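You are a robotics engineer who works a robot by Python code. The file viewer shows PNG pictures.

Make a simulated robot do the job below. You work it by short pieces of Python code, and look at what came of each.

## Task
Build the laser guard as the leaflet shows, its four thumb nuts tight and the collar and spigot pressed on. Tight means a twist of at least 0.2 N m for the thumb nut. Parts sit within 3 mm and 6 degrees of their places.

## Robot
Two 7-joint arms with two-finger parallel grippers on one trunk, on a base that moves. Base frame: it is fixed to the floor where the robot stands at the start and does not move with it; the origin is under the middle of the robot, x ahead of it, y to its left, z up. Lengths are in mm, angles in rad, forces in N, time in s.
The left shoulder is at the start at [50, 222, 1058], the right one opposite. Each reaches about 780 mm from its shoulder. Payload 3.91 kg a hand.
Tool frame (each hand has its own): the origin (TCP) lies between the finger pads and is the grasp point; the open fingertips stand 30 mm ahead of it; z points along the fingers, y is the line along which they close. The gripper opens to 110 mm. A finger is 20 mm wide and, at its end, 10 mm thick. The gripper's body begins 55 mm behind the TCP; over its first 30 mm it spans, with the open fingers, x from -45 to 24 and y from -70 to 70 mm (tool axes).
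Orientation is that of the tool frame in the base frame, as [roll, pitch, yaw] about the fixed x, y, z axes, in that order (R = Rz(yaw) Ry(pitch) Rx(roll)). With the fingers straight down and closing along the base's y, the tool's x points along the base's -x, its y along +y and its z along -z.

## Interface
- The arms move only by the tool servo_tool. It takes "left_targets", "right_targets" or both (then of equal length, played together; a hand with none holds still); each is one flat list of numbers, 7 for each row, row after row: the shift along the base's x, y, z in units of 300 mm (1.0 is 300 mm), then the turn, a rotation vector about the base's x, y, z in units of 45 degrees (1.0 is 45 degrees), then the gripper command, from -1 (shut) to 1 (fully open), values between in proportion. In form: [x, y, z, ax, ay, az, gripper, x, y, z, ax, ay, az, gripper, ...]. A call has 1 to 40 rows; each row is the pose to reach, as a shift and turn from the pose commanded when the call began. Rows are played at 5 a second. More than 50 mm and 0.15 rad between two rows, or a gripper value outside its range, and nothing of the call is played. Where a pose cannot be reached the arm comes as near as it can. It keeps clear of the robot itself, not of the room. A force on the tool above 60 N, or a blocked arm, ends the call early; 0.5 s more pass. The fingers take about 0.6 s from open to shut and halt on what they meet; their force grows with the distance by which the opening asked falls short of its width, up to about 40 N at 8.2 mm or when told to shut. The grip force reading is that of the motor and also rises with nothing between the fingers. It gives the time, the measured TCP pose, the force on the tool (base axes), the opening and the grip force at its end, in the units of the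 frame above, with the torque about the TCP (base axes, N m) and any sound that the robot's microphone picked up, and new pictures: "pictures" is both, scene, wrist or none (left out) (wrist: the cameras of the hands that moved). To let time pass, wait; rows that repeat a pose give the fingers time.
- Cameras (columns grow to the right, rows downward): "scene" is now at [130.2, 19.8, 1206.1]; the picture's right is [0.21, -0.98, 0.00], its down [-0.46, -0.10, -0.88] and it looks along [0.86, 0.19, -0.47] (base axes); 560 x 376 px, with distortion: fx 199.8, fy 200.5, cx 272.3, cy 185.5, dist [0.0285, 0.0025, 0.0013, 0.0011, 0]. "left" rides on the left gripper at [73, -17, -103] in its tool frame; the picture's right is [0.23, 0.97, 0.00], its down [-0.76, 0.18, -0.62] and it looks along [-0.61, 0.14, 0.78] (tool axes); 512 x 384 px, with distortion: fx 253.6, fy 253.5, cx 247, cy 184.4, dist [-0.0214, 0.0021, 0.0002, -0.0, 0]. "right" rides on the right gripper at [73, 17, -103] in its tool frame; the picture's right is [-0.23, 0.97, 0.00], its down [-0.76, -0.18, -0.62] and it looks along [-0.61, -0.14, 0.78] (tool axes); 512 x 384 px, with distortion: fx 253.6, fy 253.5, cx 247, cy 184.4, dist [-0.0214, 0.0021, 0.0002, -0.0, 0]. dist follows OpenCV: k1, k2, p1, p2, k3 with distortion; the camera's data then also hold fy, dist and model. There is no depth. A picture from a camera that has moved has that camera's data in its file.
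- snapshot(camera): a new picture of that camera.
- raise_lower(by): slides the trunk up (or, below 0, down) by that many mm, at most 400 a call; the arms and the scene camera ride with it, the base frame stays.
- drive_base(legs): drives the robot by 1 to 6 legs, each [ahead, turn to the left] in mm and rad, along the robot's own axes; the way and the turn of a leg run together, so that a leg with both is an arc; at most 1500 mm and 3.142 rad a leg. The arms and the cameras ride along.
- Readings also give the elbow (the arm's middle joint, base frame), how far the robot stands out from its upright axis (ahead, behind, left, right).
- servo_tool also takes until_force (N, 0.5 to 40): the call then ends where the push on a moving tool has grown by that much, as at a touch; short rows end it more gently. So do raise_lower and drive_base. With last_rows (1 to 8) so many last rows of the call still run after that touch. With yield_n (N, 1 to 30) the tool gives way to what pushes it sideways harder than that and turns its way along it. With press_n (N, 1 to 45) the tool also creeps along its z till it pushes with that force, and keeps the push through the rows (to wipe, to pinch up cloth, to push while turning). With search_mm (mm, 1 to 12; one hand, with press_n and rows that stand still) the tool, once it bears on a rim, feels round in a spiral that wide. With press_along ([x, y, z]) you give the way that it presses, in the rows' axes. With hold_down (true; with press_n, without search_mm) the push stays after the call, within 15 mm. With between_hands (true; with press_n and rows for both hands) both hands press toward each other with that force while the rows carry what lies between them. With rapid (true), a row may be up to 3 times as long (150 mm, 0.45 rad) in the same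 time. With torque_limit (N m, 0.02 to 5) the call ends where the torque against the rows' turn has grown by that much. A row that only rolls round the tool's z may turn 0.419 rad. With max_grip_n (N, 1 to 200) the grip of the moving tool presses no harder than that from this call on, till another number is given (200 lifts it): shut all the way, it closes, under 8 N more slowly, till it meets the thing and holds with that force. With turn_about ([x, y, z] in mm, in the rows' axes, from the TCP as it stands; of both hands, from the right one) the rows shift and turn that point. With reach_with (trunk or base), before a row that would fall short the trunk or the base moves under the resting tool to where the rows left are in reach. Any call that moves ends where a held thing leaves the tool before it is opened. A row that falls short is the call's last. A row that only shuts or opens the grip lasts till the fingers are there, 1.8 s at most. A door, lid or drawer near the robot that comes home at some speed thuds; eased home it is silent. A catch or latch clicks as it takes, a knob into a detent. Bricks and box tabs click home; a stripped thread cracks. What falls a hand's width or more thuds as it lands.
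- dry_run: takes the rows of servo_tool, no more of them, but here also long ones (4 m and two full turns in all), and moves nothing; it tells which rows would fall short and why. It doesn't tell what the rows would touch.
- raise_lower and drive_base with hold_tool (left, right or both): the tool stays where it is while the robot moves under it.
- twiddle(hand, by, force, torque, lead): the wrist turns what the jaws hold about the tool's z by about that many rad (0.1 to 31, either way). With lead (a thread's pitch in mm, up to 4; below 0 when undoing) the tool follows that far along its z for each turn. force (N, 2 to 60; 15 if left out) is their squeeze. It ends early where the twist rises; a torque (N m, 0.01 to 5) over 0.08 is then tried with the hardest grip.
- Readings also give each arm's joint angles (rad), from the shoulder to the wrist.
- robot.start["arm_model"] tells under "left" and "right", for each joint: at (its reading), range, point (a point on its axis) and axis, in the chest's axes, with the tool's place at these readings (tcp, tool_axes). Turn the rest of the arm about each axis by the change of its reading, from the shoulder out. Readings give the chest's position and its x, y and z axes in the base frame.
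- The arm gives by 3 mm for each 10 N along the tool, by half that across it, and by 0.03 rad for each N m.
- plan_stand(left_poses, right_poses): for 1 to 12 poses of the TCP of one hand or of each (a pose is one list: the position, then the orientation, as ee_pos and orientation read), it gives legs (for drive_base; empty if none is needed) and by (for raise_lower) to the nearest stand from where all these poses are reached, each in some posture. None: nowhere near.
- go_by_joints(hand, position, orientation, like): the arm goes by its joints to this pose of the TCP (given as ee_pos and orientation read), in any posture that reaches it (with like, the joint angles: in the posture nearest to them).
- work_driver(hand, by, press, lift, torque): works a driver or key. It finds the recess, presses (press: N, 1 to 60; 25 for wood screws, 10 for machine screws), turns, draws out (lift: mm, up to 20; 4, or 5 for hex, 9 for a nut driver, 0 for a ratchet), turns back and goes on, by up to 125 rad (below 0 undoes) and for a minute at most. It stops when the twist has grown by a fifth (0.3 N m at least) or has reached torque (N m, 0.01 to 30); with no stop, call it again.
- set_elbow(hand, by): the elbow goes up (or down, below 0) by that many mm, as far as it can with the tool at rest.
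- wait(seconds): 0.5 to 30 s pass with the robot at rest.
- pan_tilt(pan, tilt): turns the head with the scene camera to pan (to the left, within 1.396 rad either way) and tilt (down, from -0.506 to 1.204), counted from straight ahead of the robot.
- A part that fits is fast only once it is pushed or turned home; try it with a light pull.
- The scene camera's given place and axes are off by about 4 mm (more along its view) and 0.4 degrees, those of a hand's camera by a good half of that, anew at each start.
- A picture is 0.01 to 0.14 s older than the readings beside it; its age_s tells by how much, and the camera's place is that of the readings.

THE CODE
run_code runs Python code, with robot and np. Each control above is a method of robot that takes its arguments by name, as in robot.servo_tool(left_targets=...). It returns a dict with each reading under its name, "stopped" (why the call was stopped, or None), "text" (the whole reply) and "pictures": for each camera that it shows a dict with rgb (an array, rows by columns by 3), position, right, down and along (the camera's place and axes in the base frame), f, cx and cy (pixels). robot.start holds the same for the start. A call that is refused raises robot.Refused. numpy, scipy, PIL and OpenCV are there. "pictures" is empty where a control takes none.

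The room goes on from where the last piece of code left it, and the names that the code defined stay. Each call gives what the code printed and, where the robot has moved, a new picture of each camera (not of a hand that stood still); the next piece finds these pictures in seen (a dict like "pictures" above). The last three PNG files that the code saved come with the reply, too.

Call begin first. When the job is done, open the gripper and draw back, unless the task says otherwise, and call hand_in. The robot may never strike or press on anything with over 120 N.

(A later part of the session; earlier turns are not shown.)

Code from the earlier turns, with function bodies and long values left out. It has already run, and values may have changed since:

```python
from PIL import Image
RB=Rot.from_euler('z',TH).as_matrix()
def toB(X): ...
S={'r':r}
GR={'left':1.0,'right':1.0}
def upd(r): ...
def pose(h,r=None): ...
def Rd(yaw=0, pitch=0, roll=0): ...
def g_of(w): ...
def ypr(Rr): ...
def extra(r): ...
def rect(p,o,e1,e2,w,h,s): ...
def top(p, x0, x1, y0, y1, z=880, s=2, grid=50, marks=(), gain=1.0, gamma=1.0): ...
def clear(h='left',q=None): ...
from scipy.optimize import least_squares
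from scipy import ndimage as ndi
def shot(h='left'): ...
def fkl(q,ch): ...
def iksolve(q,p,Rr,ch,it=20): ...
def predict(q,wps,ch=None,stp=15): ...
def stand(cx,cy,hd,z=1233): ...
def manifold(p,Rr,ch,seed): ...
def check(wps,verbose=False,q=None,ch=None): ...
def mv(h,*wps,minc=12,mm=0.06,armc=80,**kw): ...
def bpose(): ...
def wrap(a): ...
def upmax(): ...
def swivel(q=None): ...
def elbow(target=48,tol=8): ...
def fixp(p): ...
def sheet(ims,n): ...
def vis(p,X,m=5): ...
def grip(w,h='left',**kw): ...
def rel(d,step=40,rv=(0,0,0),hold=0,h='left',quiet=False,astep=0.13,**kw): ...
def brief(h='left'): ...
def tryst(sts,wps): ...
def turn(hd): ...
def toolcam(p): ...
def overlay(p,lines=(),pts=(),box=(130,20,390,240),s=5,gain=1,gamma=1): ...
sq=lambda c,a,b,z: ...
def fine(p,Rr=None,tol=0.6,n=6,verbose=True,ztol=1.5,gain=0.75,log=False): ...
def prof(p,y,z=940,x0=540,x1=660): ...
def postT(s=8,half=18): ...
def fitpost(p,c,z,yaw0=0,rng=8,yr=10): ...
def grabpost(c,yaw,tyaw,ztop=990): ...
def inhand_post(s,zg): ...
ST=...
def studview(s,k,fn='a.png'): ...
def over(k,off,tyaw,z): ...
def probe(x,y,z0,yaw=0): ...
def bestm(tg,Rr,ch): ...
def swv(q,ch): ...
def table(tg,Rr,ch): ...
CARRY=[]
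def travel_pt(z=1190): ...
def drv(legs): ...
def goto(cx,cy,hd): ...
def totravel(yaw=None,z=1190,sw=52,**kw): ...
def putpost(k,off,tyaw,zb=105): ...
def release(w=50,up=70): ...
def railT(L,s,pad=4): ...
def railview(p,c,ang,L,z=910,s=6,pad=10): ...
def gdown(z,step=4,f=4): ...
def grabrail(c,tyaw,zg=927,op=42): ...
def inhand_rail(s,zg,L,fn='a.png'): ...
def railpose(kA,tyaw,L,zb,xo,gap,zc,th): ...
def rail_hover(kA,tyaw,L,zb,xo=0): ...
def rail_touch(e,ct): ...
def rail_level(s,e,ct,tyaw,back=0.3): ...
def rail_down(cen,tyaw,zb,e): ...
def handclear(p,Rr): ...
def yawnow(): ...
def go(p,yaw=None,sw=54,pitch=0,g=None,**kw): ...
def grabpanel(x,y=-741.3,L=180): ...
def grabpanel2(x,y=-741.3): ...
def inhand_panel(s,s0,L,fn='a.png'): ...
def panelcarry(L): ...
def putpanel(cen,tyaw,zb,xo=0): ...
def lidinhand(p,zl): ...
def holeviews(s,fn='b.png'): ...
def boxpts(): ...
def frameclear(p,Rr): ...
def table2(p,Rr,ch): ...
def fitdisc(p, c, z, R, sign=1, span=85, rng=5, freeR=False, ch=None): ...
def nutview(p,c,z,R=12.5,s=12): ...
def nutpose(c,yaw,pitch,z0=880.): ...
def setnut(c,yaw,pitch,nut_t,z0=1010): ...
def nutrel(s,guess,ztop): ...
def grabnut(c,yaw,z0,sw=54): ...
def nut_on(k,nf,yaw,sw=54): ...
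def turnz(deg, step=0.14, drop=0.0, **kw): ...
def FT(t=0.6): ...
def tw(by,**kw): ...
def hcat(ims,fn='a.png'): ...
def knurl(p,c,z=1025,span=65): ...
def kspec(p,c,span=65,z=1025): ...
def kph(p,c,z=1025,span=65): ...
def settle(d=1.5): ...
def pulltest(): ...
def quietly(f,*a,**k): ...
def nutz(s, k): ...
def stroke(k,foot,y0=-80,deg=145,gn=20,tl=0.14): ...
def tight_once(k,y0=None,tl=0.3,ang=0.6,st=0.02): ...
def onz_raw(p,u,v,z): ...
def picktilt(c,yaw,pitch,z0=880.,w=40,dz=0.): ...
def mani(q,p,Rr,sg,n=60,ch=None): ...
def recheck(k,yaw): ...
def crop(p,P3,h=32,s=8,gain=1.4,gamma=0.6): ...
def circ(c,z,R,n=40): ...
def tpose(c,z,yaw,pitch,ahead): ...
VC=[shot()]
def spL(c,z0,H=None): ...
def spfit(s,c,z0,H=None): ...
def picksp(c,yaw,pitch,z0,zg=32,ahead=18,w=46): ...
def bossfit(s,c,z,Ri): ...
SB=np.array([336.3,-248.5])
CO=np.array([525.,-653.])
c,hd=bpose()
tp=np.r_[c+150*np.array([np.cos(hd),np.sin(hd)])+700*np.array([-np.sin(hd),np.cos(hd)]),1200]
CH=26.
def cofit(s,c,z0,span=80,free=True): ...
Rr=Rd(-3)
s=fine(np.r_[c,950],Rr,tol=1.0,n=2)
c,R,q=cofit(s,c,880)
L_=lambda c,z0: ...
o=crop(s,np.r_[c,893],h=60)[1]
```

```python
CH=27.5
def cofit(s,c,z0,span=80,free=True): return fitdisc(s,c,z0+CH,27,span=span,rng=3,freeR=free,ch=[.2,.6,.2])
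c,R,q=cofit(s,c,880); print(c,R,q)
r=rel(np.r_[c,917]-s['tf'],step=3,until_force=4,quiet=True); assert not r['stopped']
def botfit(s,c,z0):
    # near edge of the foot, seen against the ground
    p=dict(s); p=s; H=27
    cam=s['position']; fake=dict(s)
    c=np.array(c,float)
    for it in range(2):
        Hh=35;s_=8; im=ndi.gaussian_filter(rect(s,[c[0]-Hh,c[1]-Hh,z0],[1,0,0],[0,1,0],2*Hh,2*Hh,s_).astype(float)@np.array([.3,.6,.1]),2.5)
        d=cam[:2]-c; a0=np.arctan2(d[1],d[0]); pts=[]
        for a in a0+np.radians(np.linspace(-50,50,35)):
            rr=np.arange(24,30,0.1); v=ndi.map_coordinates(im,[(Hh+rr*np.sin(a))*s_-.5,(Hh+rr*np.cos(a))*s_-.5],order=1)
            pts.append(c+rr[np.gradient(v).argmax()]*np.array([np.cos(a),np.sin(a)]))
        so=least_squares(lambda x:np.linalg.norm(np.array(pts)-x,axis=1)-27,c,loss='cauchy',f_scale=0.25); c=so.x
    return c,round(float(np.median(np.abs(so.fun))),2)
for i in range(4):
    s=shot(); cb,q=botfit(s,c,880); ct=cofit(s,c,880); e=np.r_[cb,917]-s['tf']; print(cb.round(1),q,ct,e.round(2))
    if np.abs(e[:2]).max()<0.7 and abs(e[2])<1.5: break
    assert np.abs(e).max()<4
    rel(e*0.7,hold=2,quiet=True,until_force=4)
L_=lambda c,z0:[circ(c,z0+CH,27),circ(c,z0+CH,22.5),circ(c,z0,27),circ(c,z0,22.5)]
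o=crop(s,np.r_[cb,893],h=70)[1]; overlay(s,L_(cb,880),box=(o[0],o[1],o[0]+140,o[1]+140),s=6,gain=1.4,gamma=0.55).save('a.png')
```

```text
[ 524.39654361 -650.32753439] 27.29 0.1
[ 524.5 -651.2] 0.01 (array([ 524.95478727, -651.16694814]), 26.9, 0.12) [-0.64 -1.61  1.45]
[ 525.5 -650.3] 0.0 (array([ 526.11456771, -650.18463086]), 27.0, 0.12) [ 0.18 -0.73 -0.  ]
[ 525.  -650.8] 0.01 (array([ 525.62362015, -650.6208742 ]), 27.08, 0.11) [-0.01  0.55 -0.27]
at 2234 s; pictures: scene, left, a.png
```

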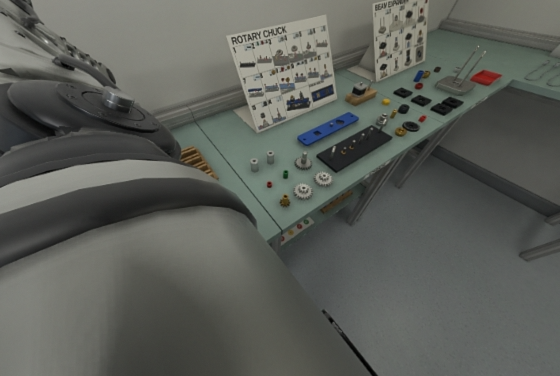

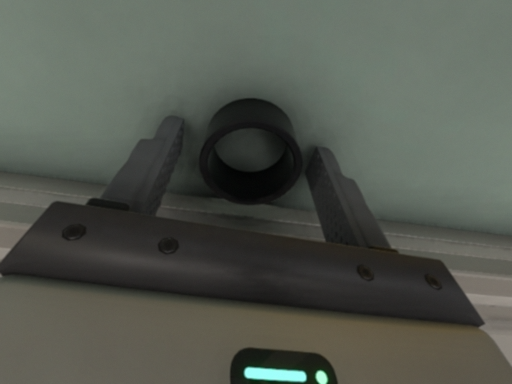

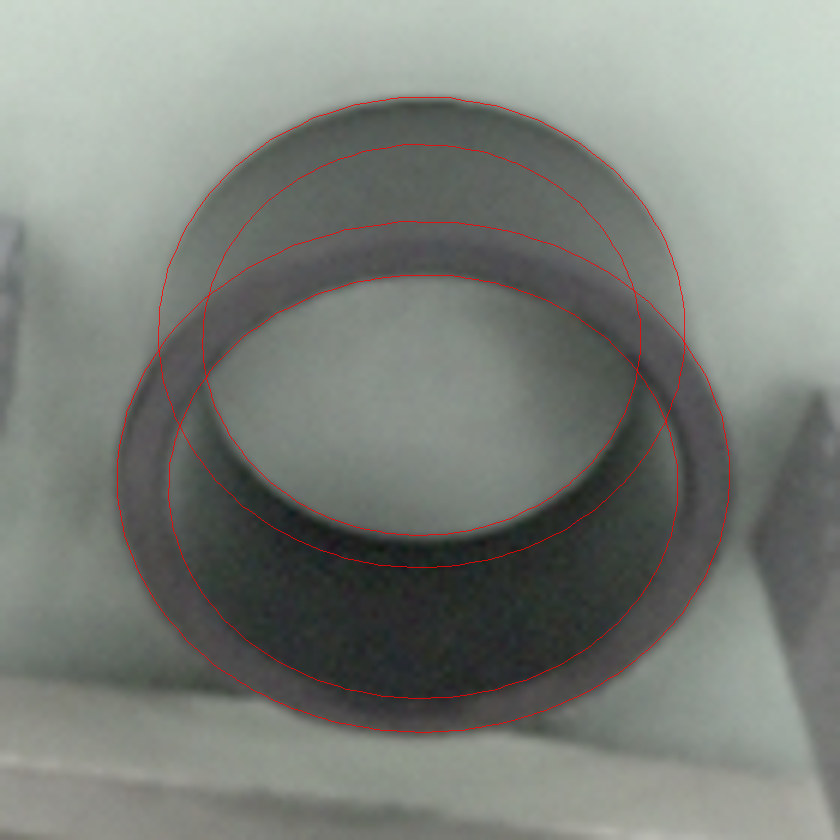

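```python
grip(0,max_grip_n=30); grip(0,max_grip_n=200)
s0=shot(); zf=s0['tf'][2]-880; print(zf,ypr(s0['Rf']).round(2))
rel([-3,0,35],step=8,hold=1,quiet=True); print('op',S['r']['left_opening'])
CARRY[:]=[((0,0,25),30)]
go([495,-660,1060],-3,sw=44)
s=shot(); tc=toolcam(s)
nb,q=botfit(tc,(0,0),zf); nt=fitdisc(tc,(0,0),zf-CH,27,span=50,rng=3,ch=[.2,.6,.2]); print(nb.round(2),q,nt)
overlay(tc,[circ(nb,zf-CH,27),circ(nb,zf-CH,22.5),circ(nb,zf,27),circ(nb,zf,22.5)],box=(180,80,320,220),s=6,gain=1.4,gamma=0.55).save('a.png')
cof=np.r_[nb,zf]
```

```text
grip op 52.7 gf 27.8 F [-0.2 -0.3  0.8]  
grip op 52.6 gf 39.5 F [-0.6  0.5  0.2]  
37.41877650674951 [-2.71  0.01 -0.06]
op 52.6
[-0.08 -0.08] 0.02 (array([-0.88049389,  0.09194825]), 27.0, 0.09)
at 2239 s; pictures: scene, left, a.png
```

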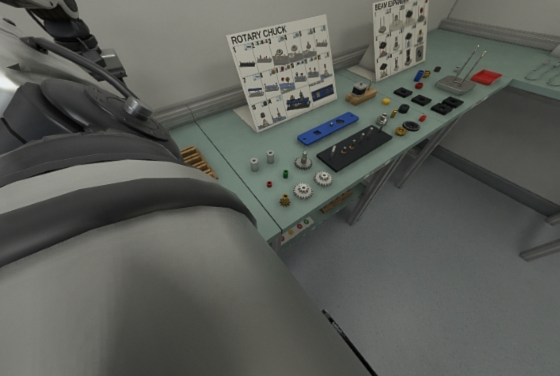

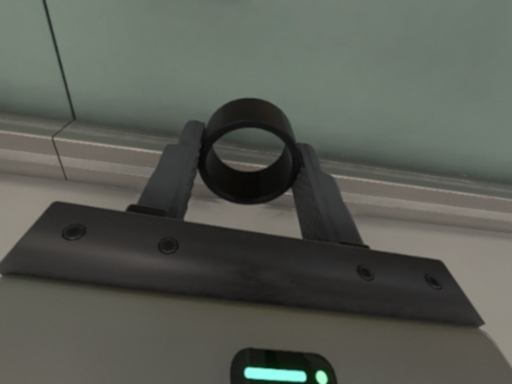

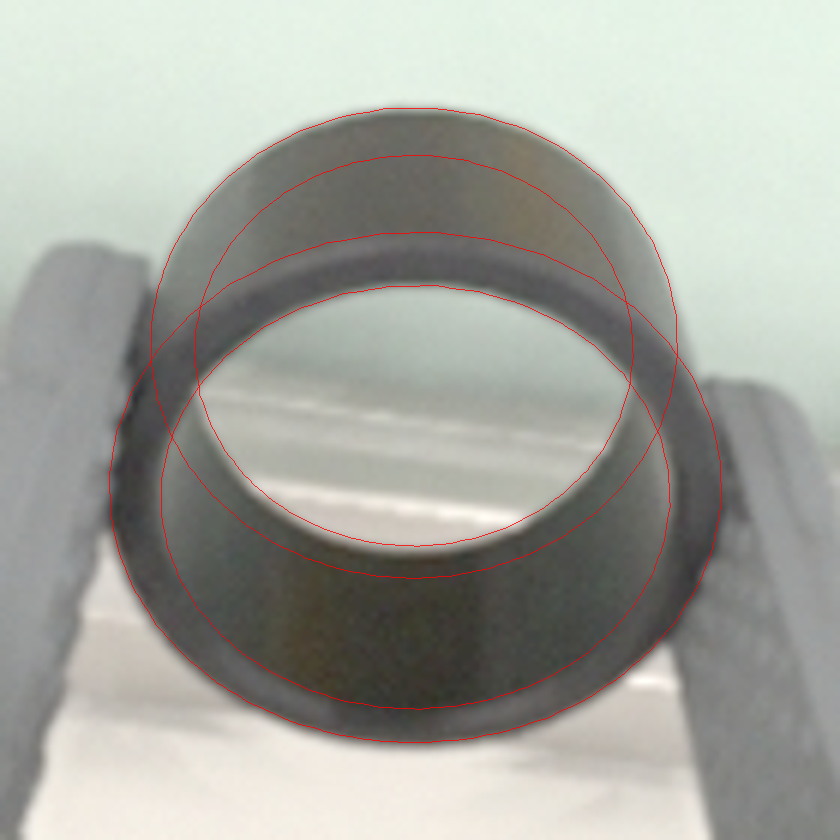

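```python
cof=np.array([-0.5,0,37.4])
c,hd=bpose(); tp=np.r_[c+200*np.array([np.cos(hd),np.sin(hd)])+660*np.array([-np.sin(hd),np.cos(hd)]),1200]
go(tp,-50,sw=50); print(tp,S['r']['left_joint angles'])
goto(-252,-92,-87); print(pose('left')[0],clear())
go([390,-300,1195],-80,sw=52)
turn(-69); upmax(); print(pose('left')[0],S['r']['left_joint angles'],swivel(),S['r']['left_opening'])
BB=np.array([336.2,-180.2])
go(np.r_[BB+[10,10],1125],-100)
s=fine(np.r_[BB,1110],Rd(-100),tol=1.0,n=2); print([(k,nutrel(s,ST[k],1025)[0].round(1)) for k in('FL','BL')],S['r']['left_joint angles'],swivel())
```

```text
[ 438.96905045 -789.39980954 1200.        ] [0.349, 2.292, -0.84, 1.314, 2.316, -1.442, -0.087]
base [-251.5  -86.3    0. ] -87.68 chest z 1234.3 [-477.0, 6.0] [378.0, 293.0, 719.0, 528.0]
[ 413.68421384 -264.28776215 1200.        ] {'up': 190, 'fore': 268, 'hand': 250, 'cam': 241}
base [-253.4  -87.5    0. ] -68.88 chest z 1234.5 [-476.0, 7.0] [378.0, 293.0, 693.0, 528.0]
[ 423.51095359  -79.16130487 1200.1       ] [0.358, 2.236, -0.703, 1.379, 2.229, -1.473, -0.44] (np.float64(56.33890270749438), np.float64(161.81123341083534)) 52.6
fine [ 336.9 -180.9 1109.5] [-1.0019e+02 -4.0000e-02 -2.5000e-01] after 2
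[('FL', array([274.6, -83. ])), ('BL', array([397.4, -82.7]))] [0.211, 2.173, -0.564, 1.817, 2.115, -1.185, -0.646] (np.float64(53.33485032627005), np.float64(215.97003529422685))
at 2253 s; pictures: scene, right, left
```

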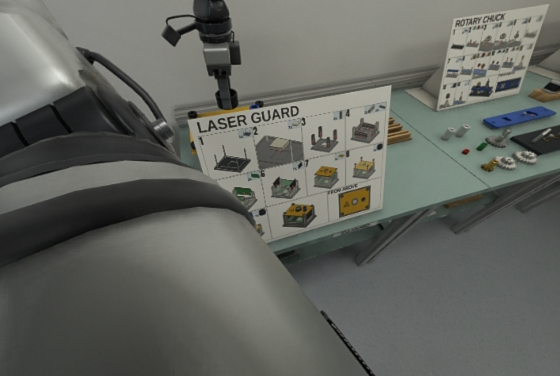

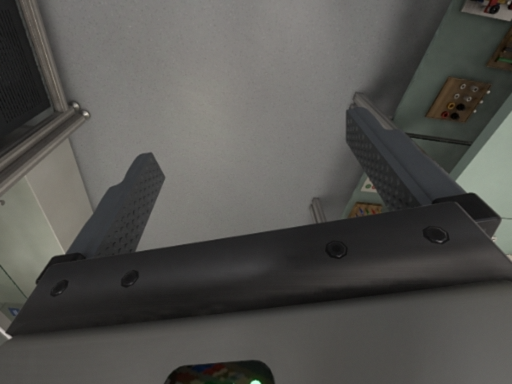

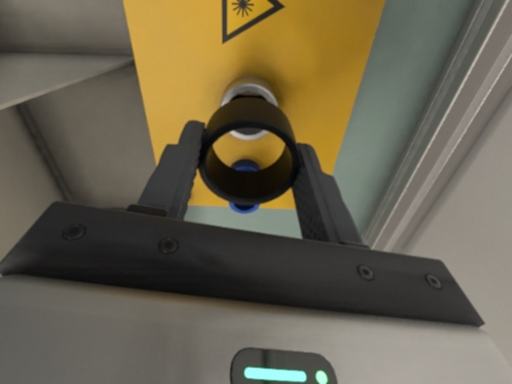

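```python
go([336,-222,1110],-100)
s=shot(); cb=bossfit(s,BB,1032,17.1); print(cb)
top(s,306,366,-210,-150,z=1032,s=12,grid=5,marks=[cb[0]]).save('a.png')
s=shot(); print(bossfit(s,BB,1032,17.1),s['tf'].round(1))
```

```text
(array([ 336.88665518, -179.71436987]), 17.06, 0.09)
(array([ 336.90878456, -179.72211644]), 17.07, 0.09) [ 336.6 -222.5 1110.7]
at 2254 s; pictures: scene, left, a.png
```

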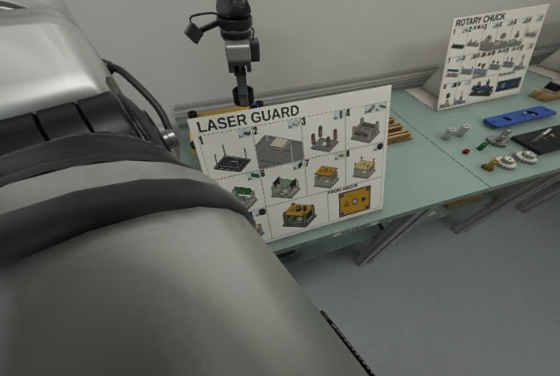

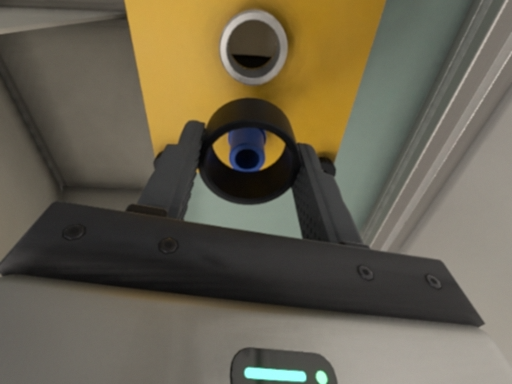

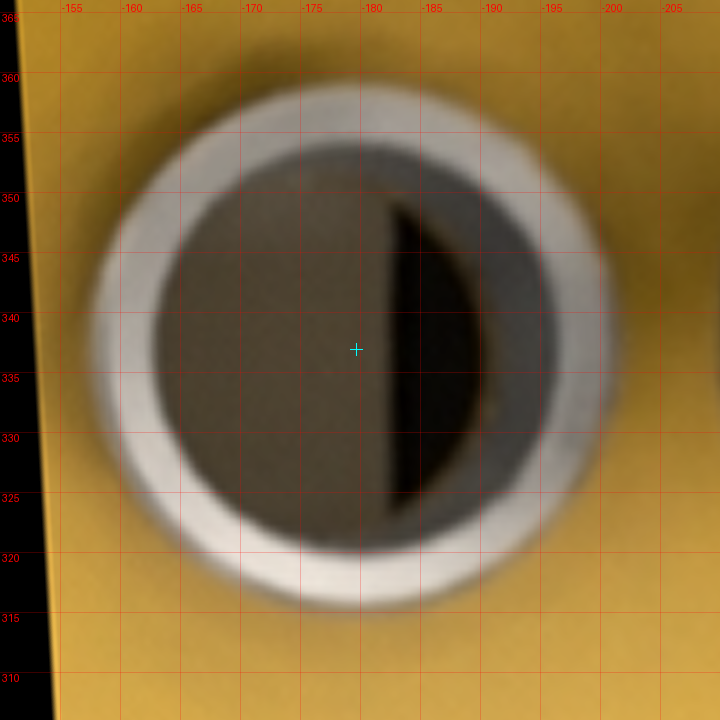

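```python
BB=np.array([336.7,-179.8]); Rr=Rd(-100); tp=np.r_[BB,1036.5]-Rr@cof
go(tp+[0,0,34],-100); mv('left',(tp+[0,0,6],Rr),quiet=True,step=12)
s=fine(tp,Rr,tol=0.45,n=8,gain=0.65)
overlay(s,[circ(BB,1032,17),circ(BB,1032,21.7)],box=(180,80,320,220),s=6,gain=1.3,gamma=0.6).save('a.png')
r=rel([0,0,-27],step=0.8,until_force=6)
s=shot(); print('foot',(s['tf']+s['Rf']@cof).round(2),FT())
```

```text
fine [ 336.4 -179.1 1073.5] [-9.975e+01  0.000e+00 -2.000e-02] after 4
 p [ 335.7 -179.9 1049.1] ypr [-99.8   0.4   0.3] F [ 1.4 -5.8  2.3] T [-0.14  0.    0.01] op 52.6 |  
foot [ 336.1  -180.99 1012.06] (array([ 0.41, -5.08,  1.  ]), array([-0.11 , -0.029,  0.01 ]), array([ 335.7, -179.9, 1048.7]))
at 2266 s; pictures: scene, left, a.png
```

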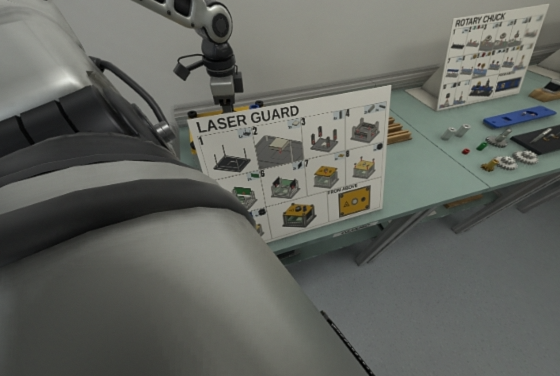

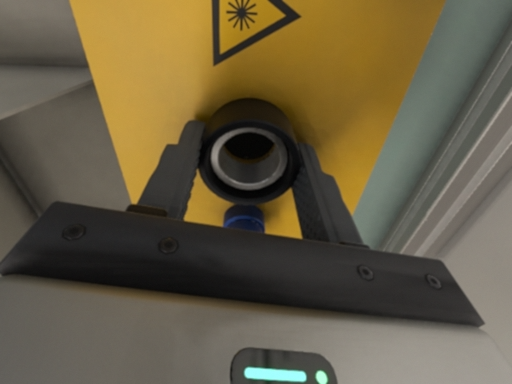

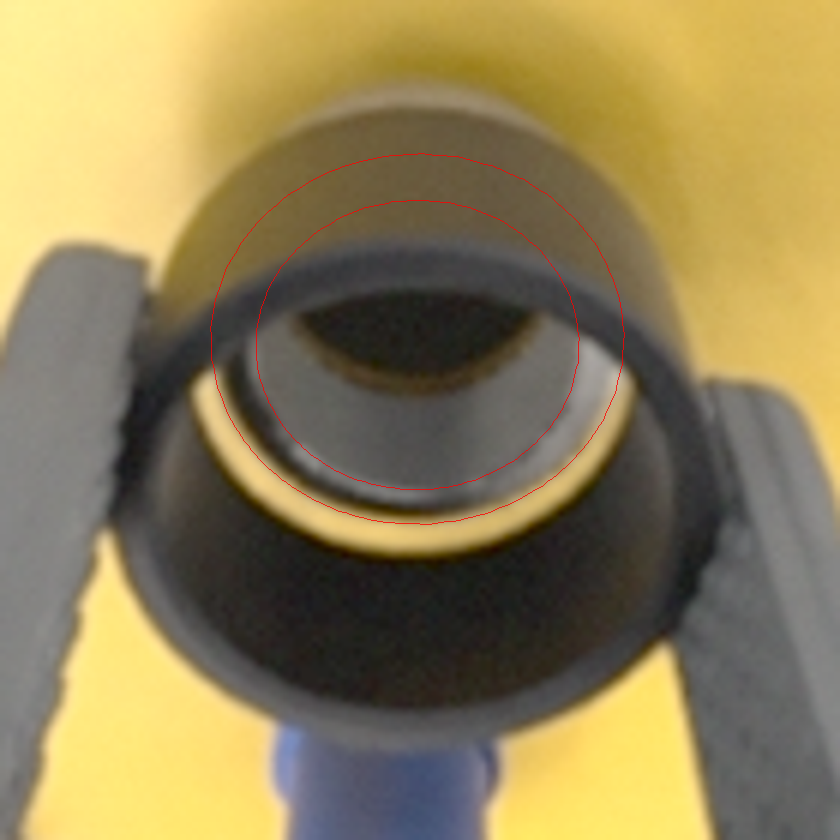

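```python
r=rel([0,-1.0,0],hold=2); 
r=upd(robot.servo_tool(left_targets=[0,0,0,0,0,0,GR['left']]*10,press_n=20)); brief()
s=shot(); print('foot',(s['tf']+s['Rf']@cof).round(2),FT(),ypr(s['Rf']).round(2))
tc=toolcam(s); print(fitdisc(tc,(0,0),cof[2]-CH,27,span=50,rng=3,ch=[.2,.6,.2]),botfit(tc,(0,0),cof[2]))
```

```text
p [ 337.1 -180.6 1047.9] ypr [-99.8  -0.    0.1] F [-0.7 -3.5  1.3] T [-0.05 -0.03 -0.03] op 52.6 |  heard: snap
 p [ 337.1 -180.6 1047.9] ypr [-99.8  -0.    0.1] F [-0.3 -1.5 20.3] T [0.01 0.02 0.  ] op 52.6 |  
foot [ 336.67 -181.13 1010.82] (array([-0.46, -0.78, 21.  ]), array([ 0.075,  0.232, -0.01 ]), array([ 337. , -180.6, 1047.9])) [-9.979e+01  5.000e-02  1.700e-01]
(array([-0.90314515,  0.01617982]), 27.0, 0.09) (array([ 0.02958568, -0.08144338]), 0.01)
at 2270 s; pictures: scene
```

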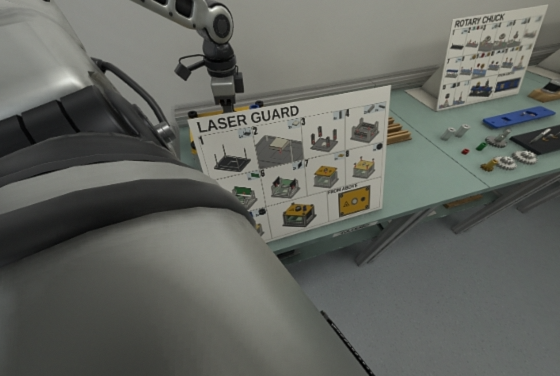

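```python
z0=pose('left')[0][2]
for i in range(14):
    f=FT(0.5)
    if f[0][2]<-2.5 or f[2][2]>z0+0.9: break
    r=rel([0,0,2.0 if f[0][2]>8 else 0.8],step=1,hold=2,quiet=True); print(f[0],f[2],extra(r))
print(FT())
r=upd(robot.servo_tool(left_targets=[0,0,0,0,0,0,GR['left']]*6,press_n=6)); brief()
release(76,70)
s=shot(); print(botfit(s,BB,1010),cofit(s,BB,1010,span=50),spfit(s,SB,1010))
overlay(s,L_(botfit(s,BB,1010)[0],1010),box=(170,30,330,190),s=6,gain=1.3,gamma=0.6).save('a.png')
```

```text
[ 3.09 -1.72 17.6 ] [ 337.  -180.6 1047.9] 
[ 0.31 -2.24 13.2 ] [ 337.  -180.6 1047.9] 
[-1.23 -1.45 12.  ] [ 337.1 -180.6 1047.9] 
[-0.49 -1.14  7.3 ] [ 337.1 -180.6 1047.9] 
[-0.57 -2.58  5.9 ] [ 337.1 -180.6 1047.9] 
[-0.45 -1.42  4.8 ] [ 337.1 -180.6 1047.9] 
[-0.7  -2.74  3.5 ] [ 337.1 -180.6 1047.9] 
[-1.2  -3.23  2.1 ] [ 337.1 -180.6 1047.9] 
[-0.48 -2.78  0.  ] [ 337.1 -180.6 1047.9] 
[-0.12 -3.8  -2.3 ] [ 337.1 -180.6 1047.9] 
(array([-0.54, -3.86, -4.  ]), array([-0.073, -0.096,  0.03 ]), array([ 337.1, -180.6, 1047.9]))
 p [ 337.1 -180.6 1047.9] ypr [-99.8  -0.    0.1] F [-1.4 -2.2  3.6] T [-0.04 -0.01  0.03] op 52.6 |  
grip op 76.5 gf 0.0 F [-0.1  0.3 -0.4]  
(array([ 336.59534733, -180.26172851]), 0.02) (array([ 336.6076134 , -180.70701525]), 27.02, 0.09) (array([ 336.430911  , -248.32677175]), 8.72, 0.09)
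at 2288 s; pictures: scene, left, a.png
```

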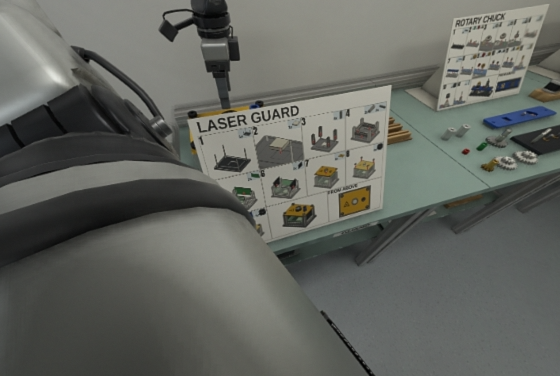

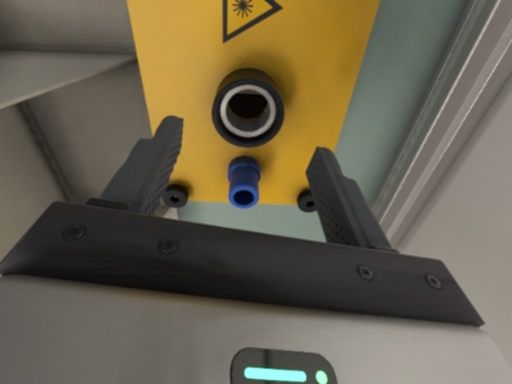

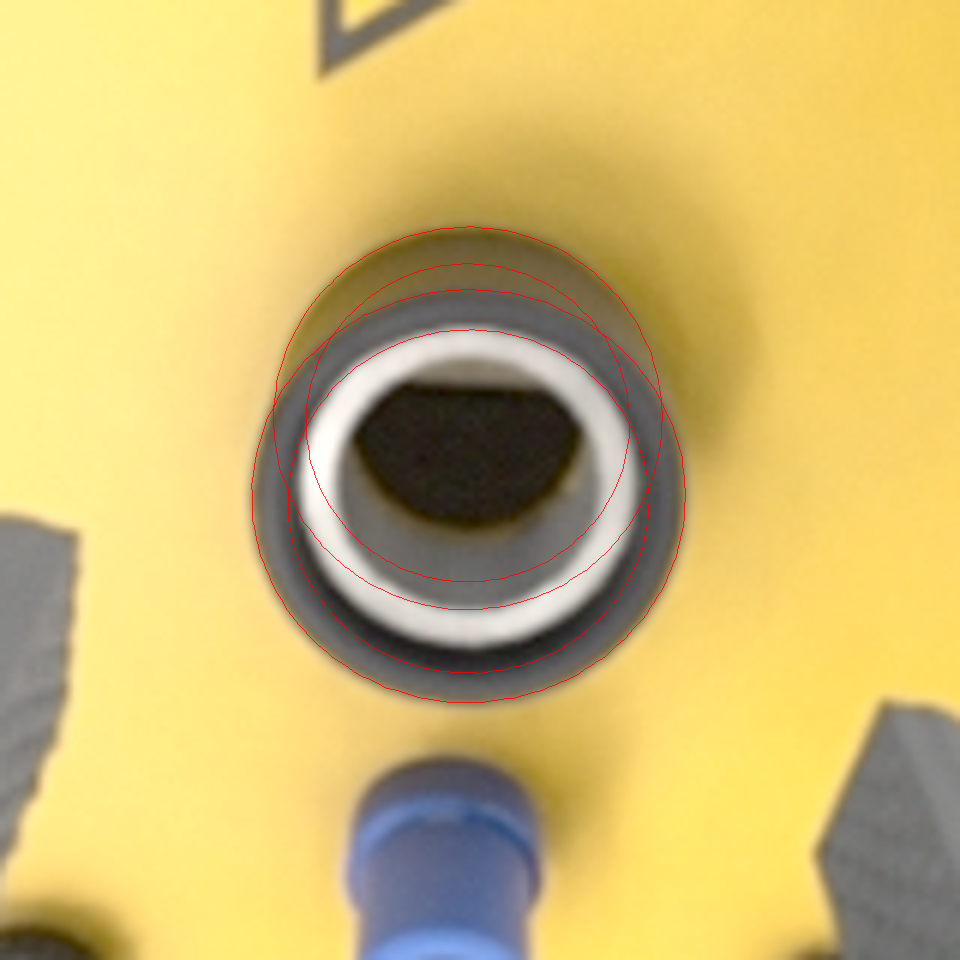

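```python
GR['left']=1.0
go([345,-90,1190],-95); f1=shot()
go([400,-150,1190],-185); f2=shot()
go([350,-60,1150],-95); mv('left',([340,40,1090],Rd(-95,18)),quiet=True); f3=shot(); print(S['r']['left_joint angles'],swivel())
for f_,n_ in((f1,'a'),(f2,'b'),(f3,'c')):
    a=np.array(Image.fromarray(f_['rgb']).crop((60,0,460,260)).resize((1200,780),Image.BICUBIC))/255.
    Image.fromarray((np.clip(a**0.75*1.15,0,1)*255).astype('u1')).save(n_+'.png')
```

```text
Traceback (most recent call last):
  File "code213", line 4, in <module>
    go([350,-60,1150],-95); mv('left',([340,40,1090],Rd(-95,18)),quiet=True); f3=shot(); print(S['r']['left_joint angles'],swivel())
    ~~^^^^^^^^^^^^^^^^^^^^
  File "code99", line 12, in go
    mv('left',(p0+(p-p0)*i/n,Rd(y0+(yaw-y0)*i/n,pitch)),quiet=True,g=g,**kw)
    ~~^^^^^^^^^^^^^^^^^^^^^^^^^^^^^^^^^^^^^^^^^^^^^^^^^^^^^^^^^^^^^^^^^^^^^^
  File "code32", line 19, in mv
    d=check(wps); assert d['margin']>mm and d['err']<2 and min(d['up'],d['fore'])>armc,d
                         ^^^^^^^^^^^^^^^^^^^^^^^^^^^^^^^^^^^^^^^^^^^^^^^^^^^^^^^^^^^^^
AssertionError: {'margin': 0.06, 'joint': 2, 'err': np.float64(0.2), 'up': 218, 'fore': 262, 'q': [0.35, 2.5, -0.99, 1.81, 2.41, -1.1, -1.06], 'elb': [125.0, 78.0, 1457.0]}
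at 2296 s; pictures: scene, left
```

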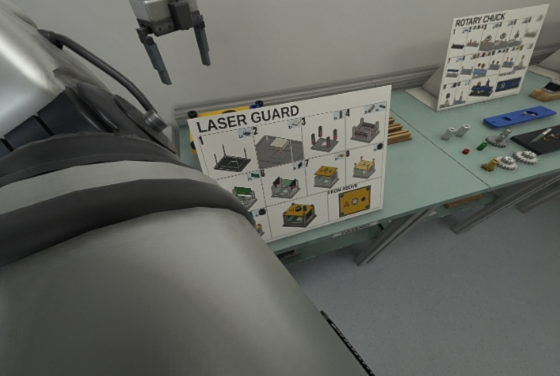

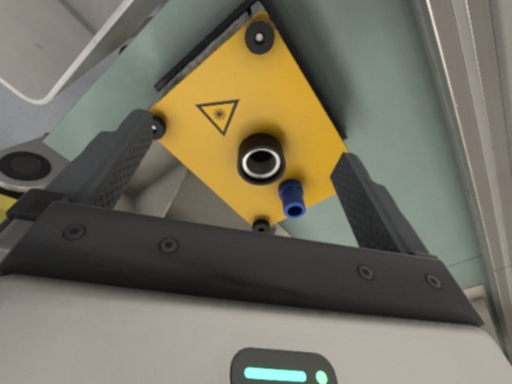

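```python
go([410,-170,1195],-110,sw=54)
goto(-340,110,-68); print(pose('left')[0],clear())
f3=shot()
r=upd(robot.pan_tilt(pan=0.75,tilt=0.6)); sc=r['pictures']['scene']
def enh(a,box,k):
    a=np.array(Image.fromarray(a).crop(box).resize(((box[2]-box[0])*k,(box[3]-box[1])*k),Image.BICUBIC))/255.
    return Image.fromarray((np.clip(a**0.75*1.15,0,1)*255).astype('u1'))
hcat([enh(f1['rgb'],(130,0,380,250),3),enh(f2['rgb'],(130,0,380,250),3)],'a.png')
enh(f3['rgb'],(0,0,512,260),3).save('b.png')
enh(sc['rgb'],(150,60,450,280),5).save('c.png')
```

```text
base [-335.1  103.6    0. ] -68.14 chest z 1239.8 [-481.0, 1.0] [378.0, 293.0, 650.0, 528.0]
[ 330.17312467   29.09824295 1193.9       ] {'up': 366, 'fore': 312, 'hand': 209, 'cam': 301}
at 2302 s; pictures: scene, right, left, a.png, b.png, c.png
```

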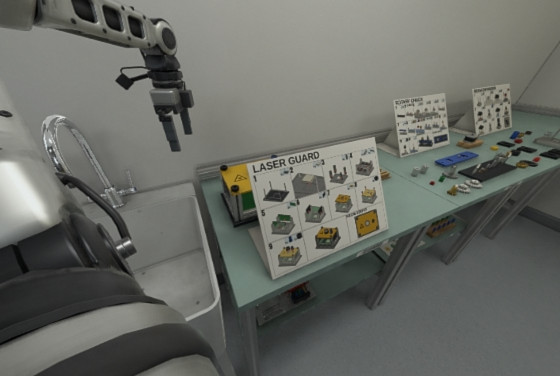

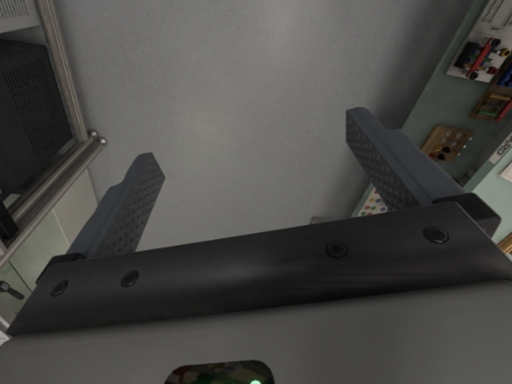

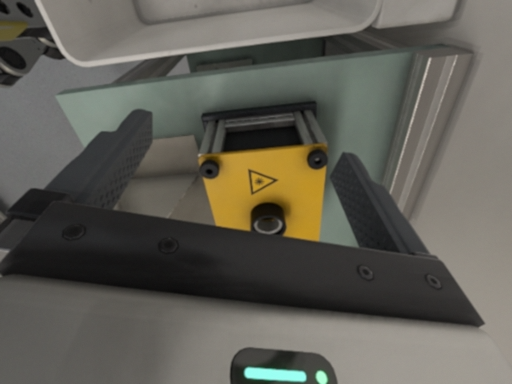

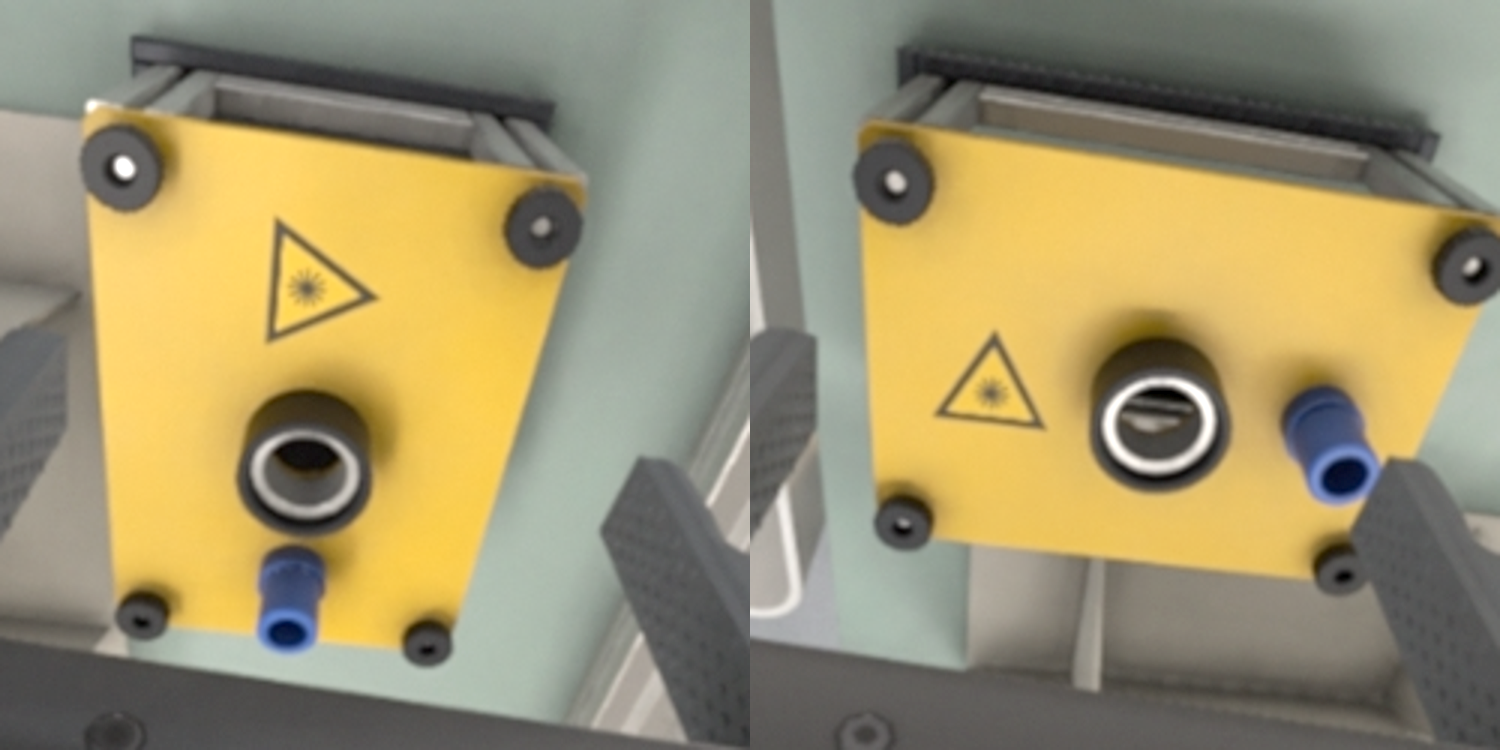

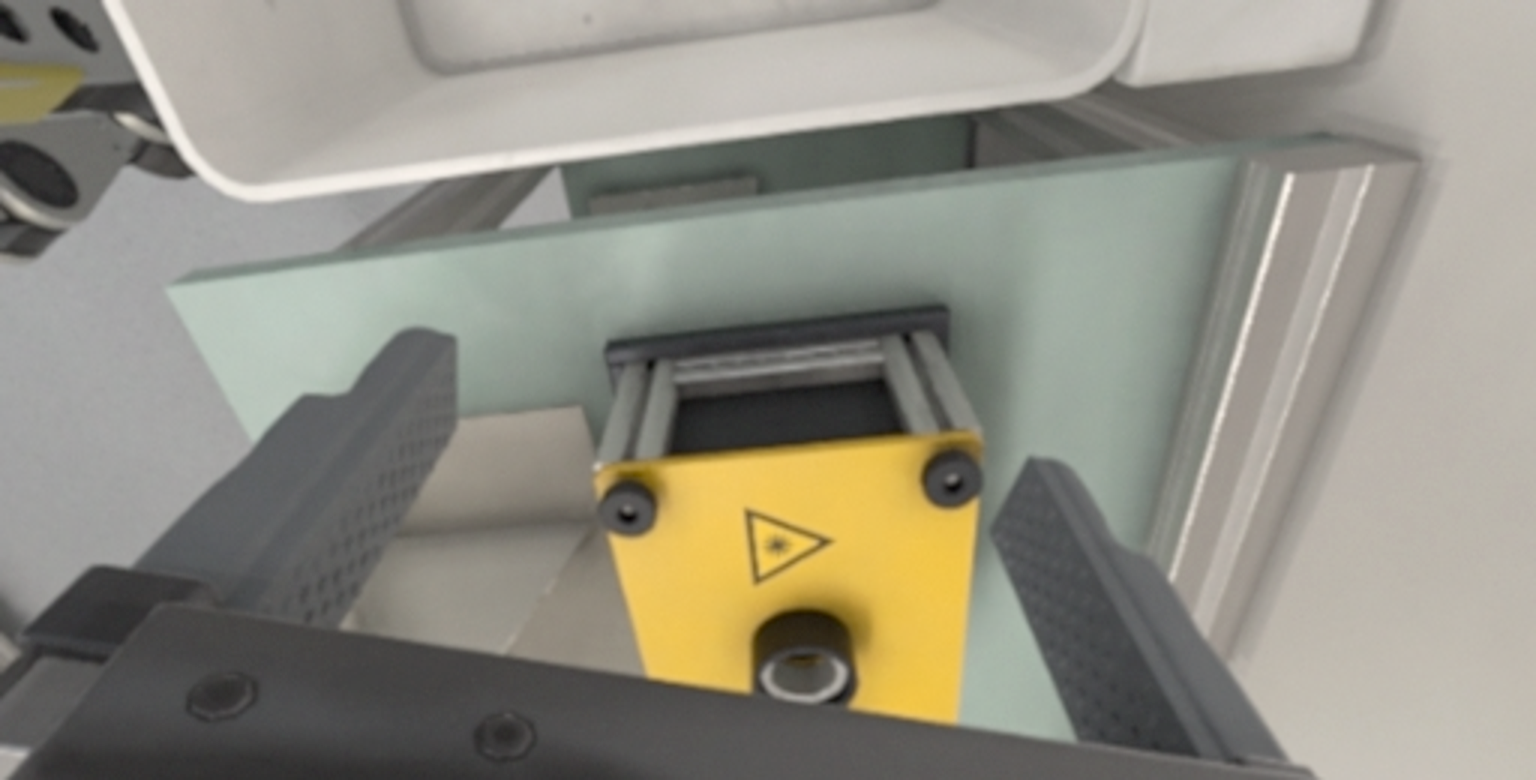

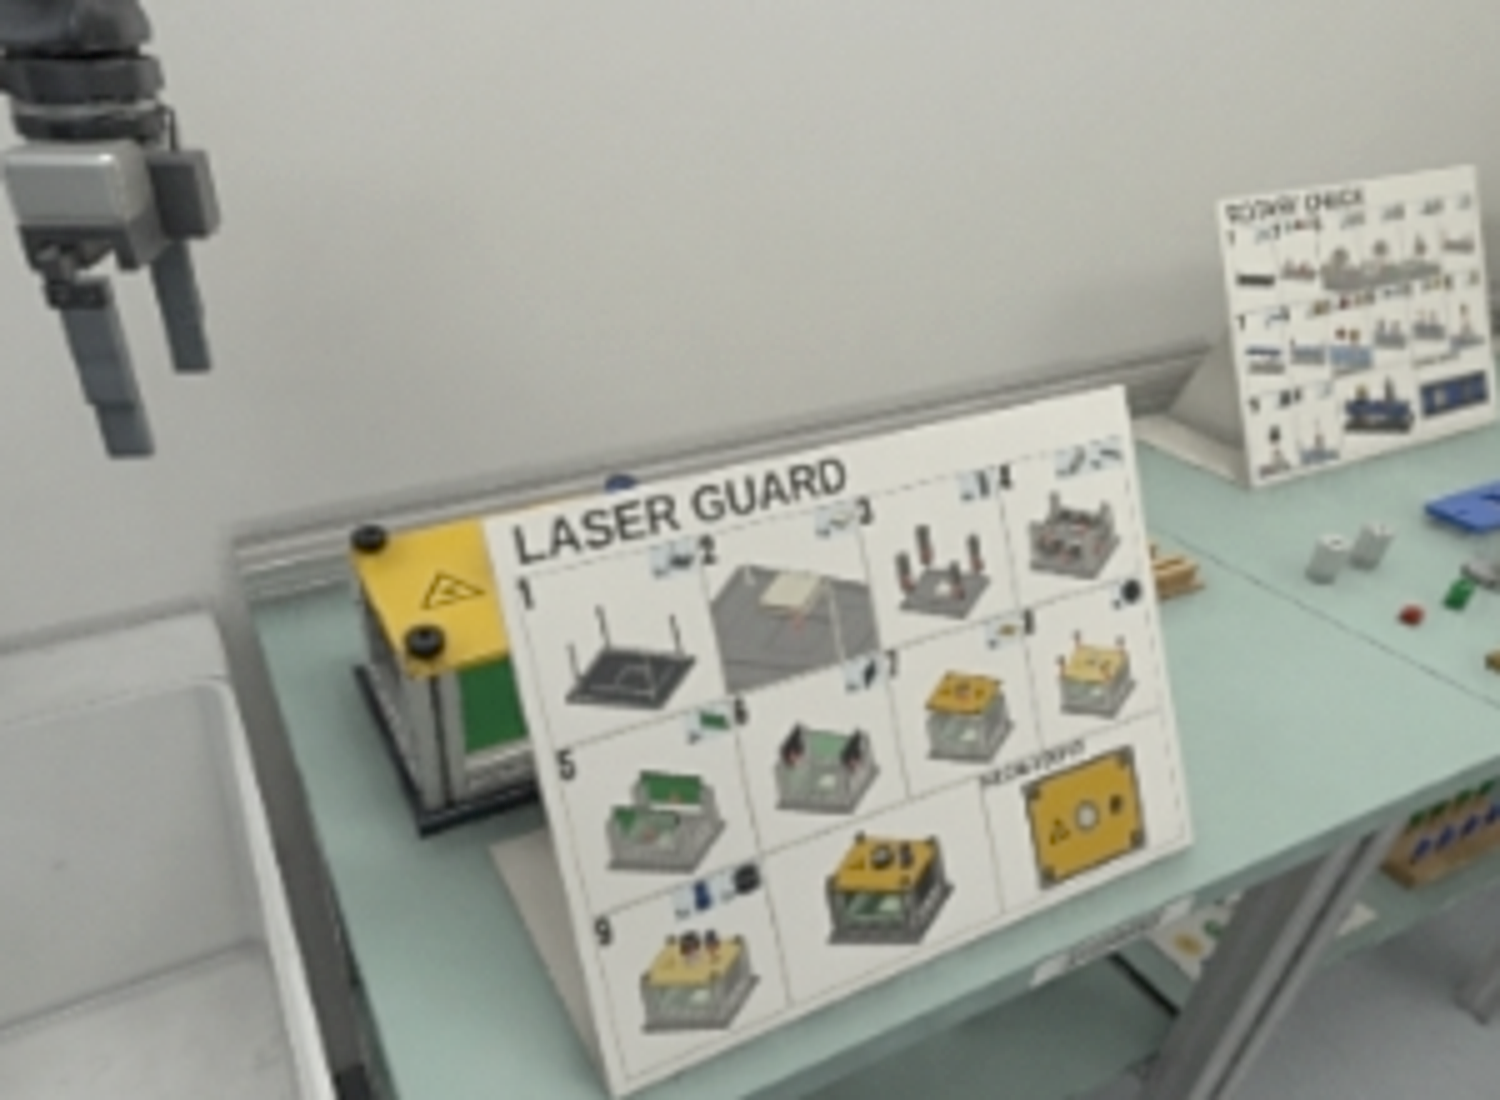

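```python
r=upd(robot.wait(seconds=4)); print(extra(r),r['left_opening'],r['right_opening'],pose('left')[0].round())
p=robot.snapshot(camera='scene')['pictures']['scene']; st=robot.start['pictures']['scene']
def toBcam(p):
    q=dict(p); q['position']=toB(p['position'])
    for k in('right','down','along'): q[k]=RB.T@np.array(p[k])
    return q
quad=[[22,-97,880],[170,-97,1148],[170,-516,1148],[22,-516,880],[22,-97,880]]
a=overlay(toBcam(p),[quad],box=(200,120,420,300),s=3); b=overlay(toBcam(st),[quad],box=(270,70,490,250),s=3)
hcat([a,b])
s=shot(); print([(k,nutrel(s,ST[k],1025)[0].round(1)) for k in('FL','BL')])
```

```text
110.0 110.0 [ 330.   29. 1194.]
[('FL', array([266.4, -79.2])), ('BL', array([406.1, -79.4]))]
at 2306 s; pictures: scene, a.png
```

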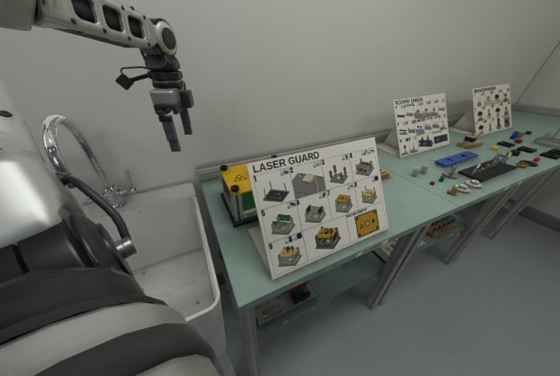

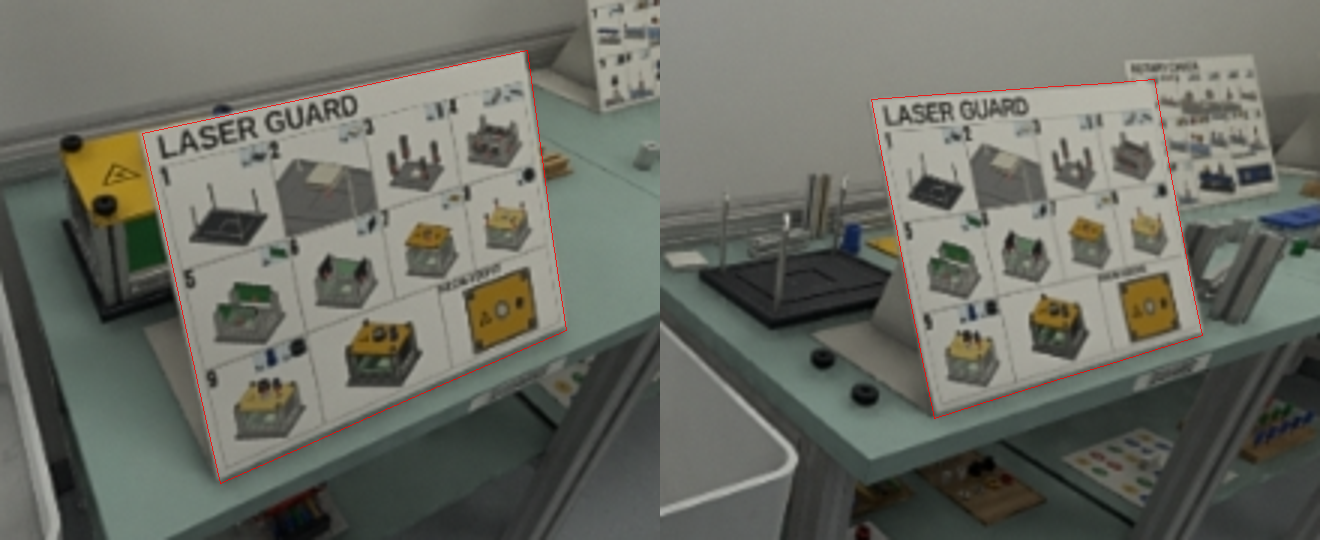

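Request:
hand_in()

```text
Handed in.
```

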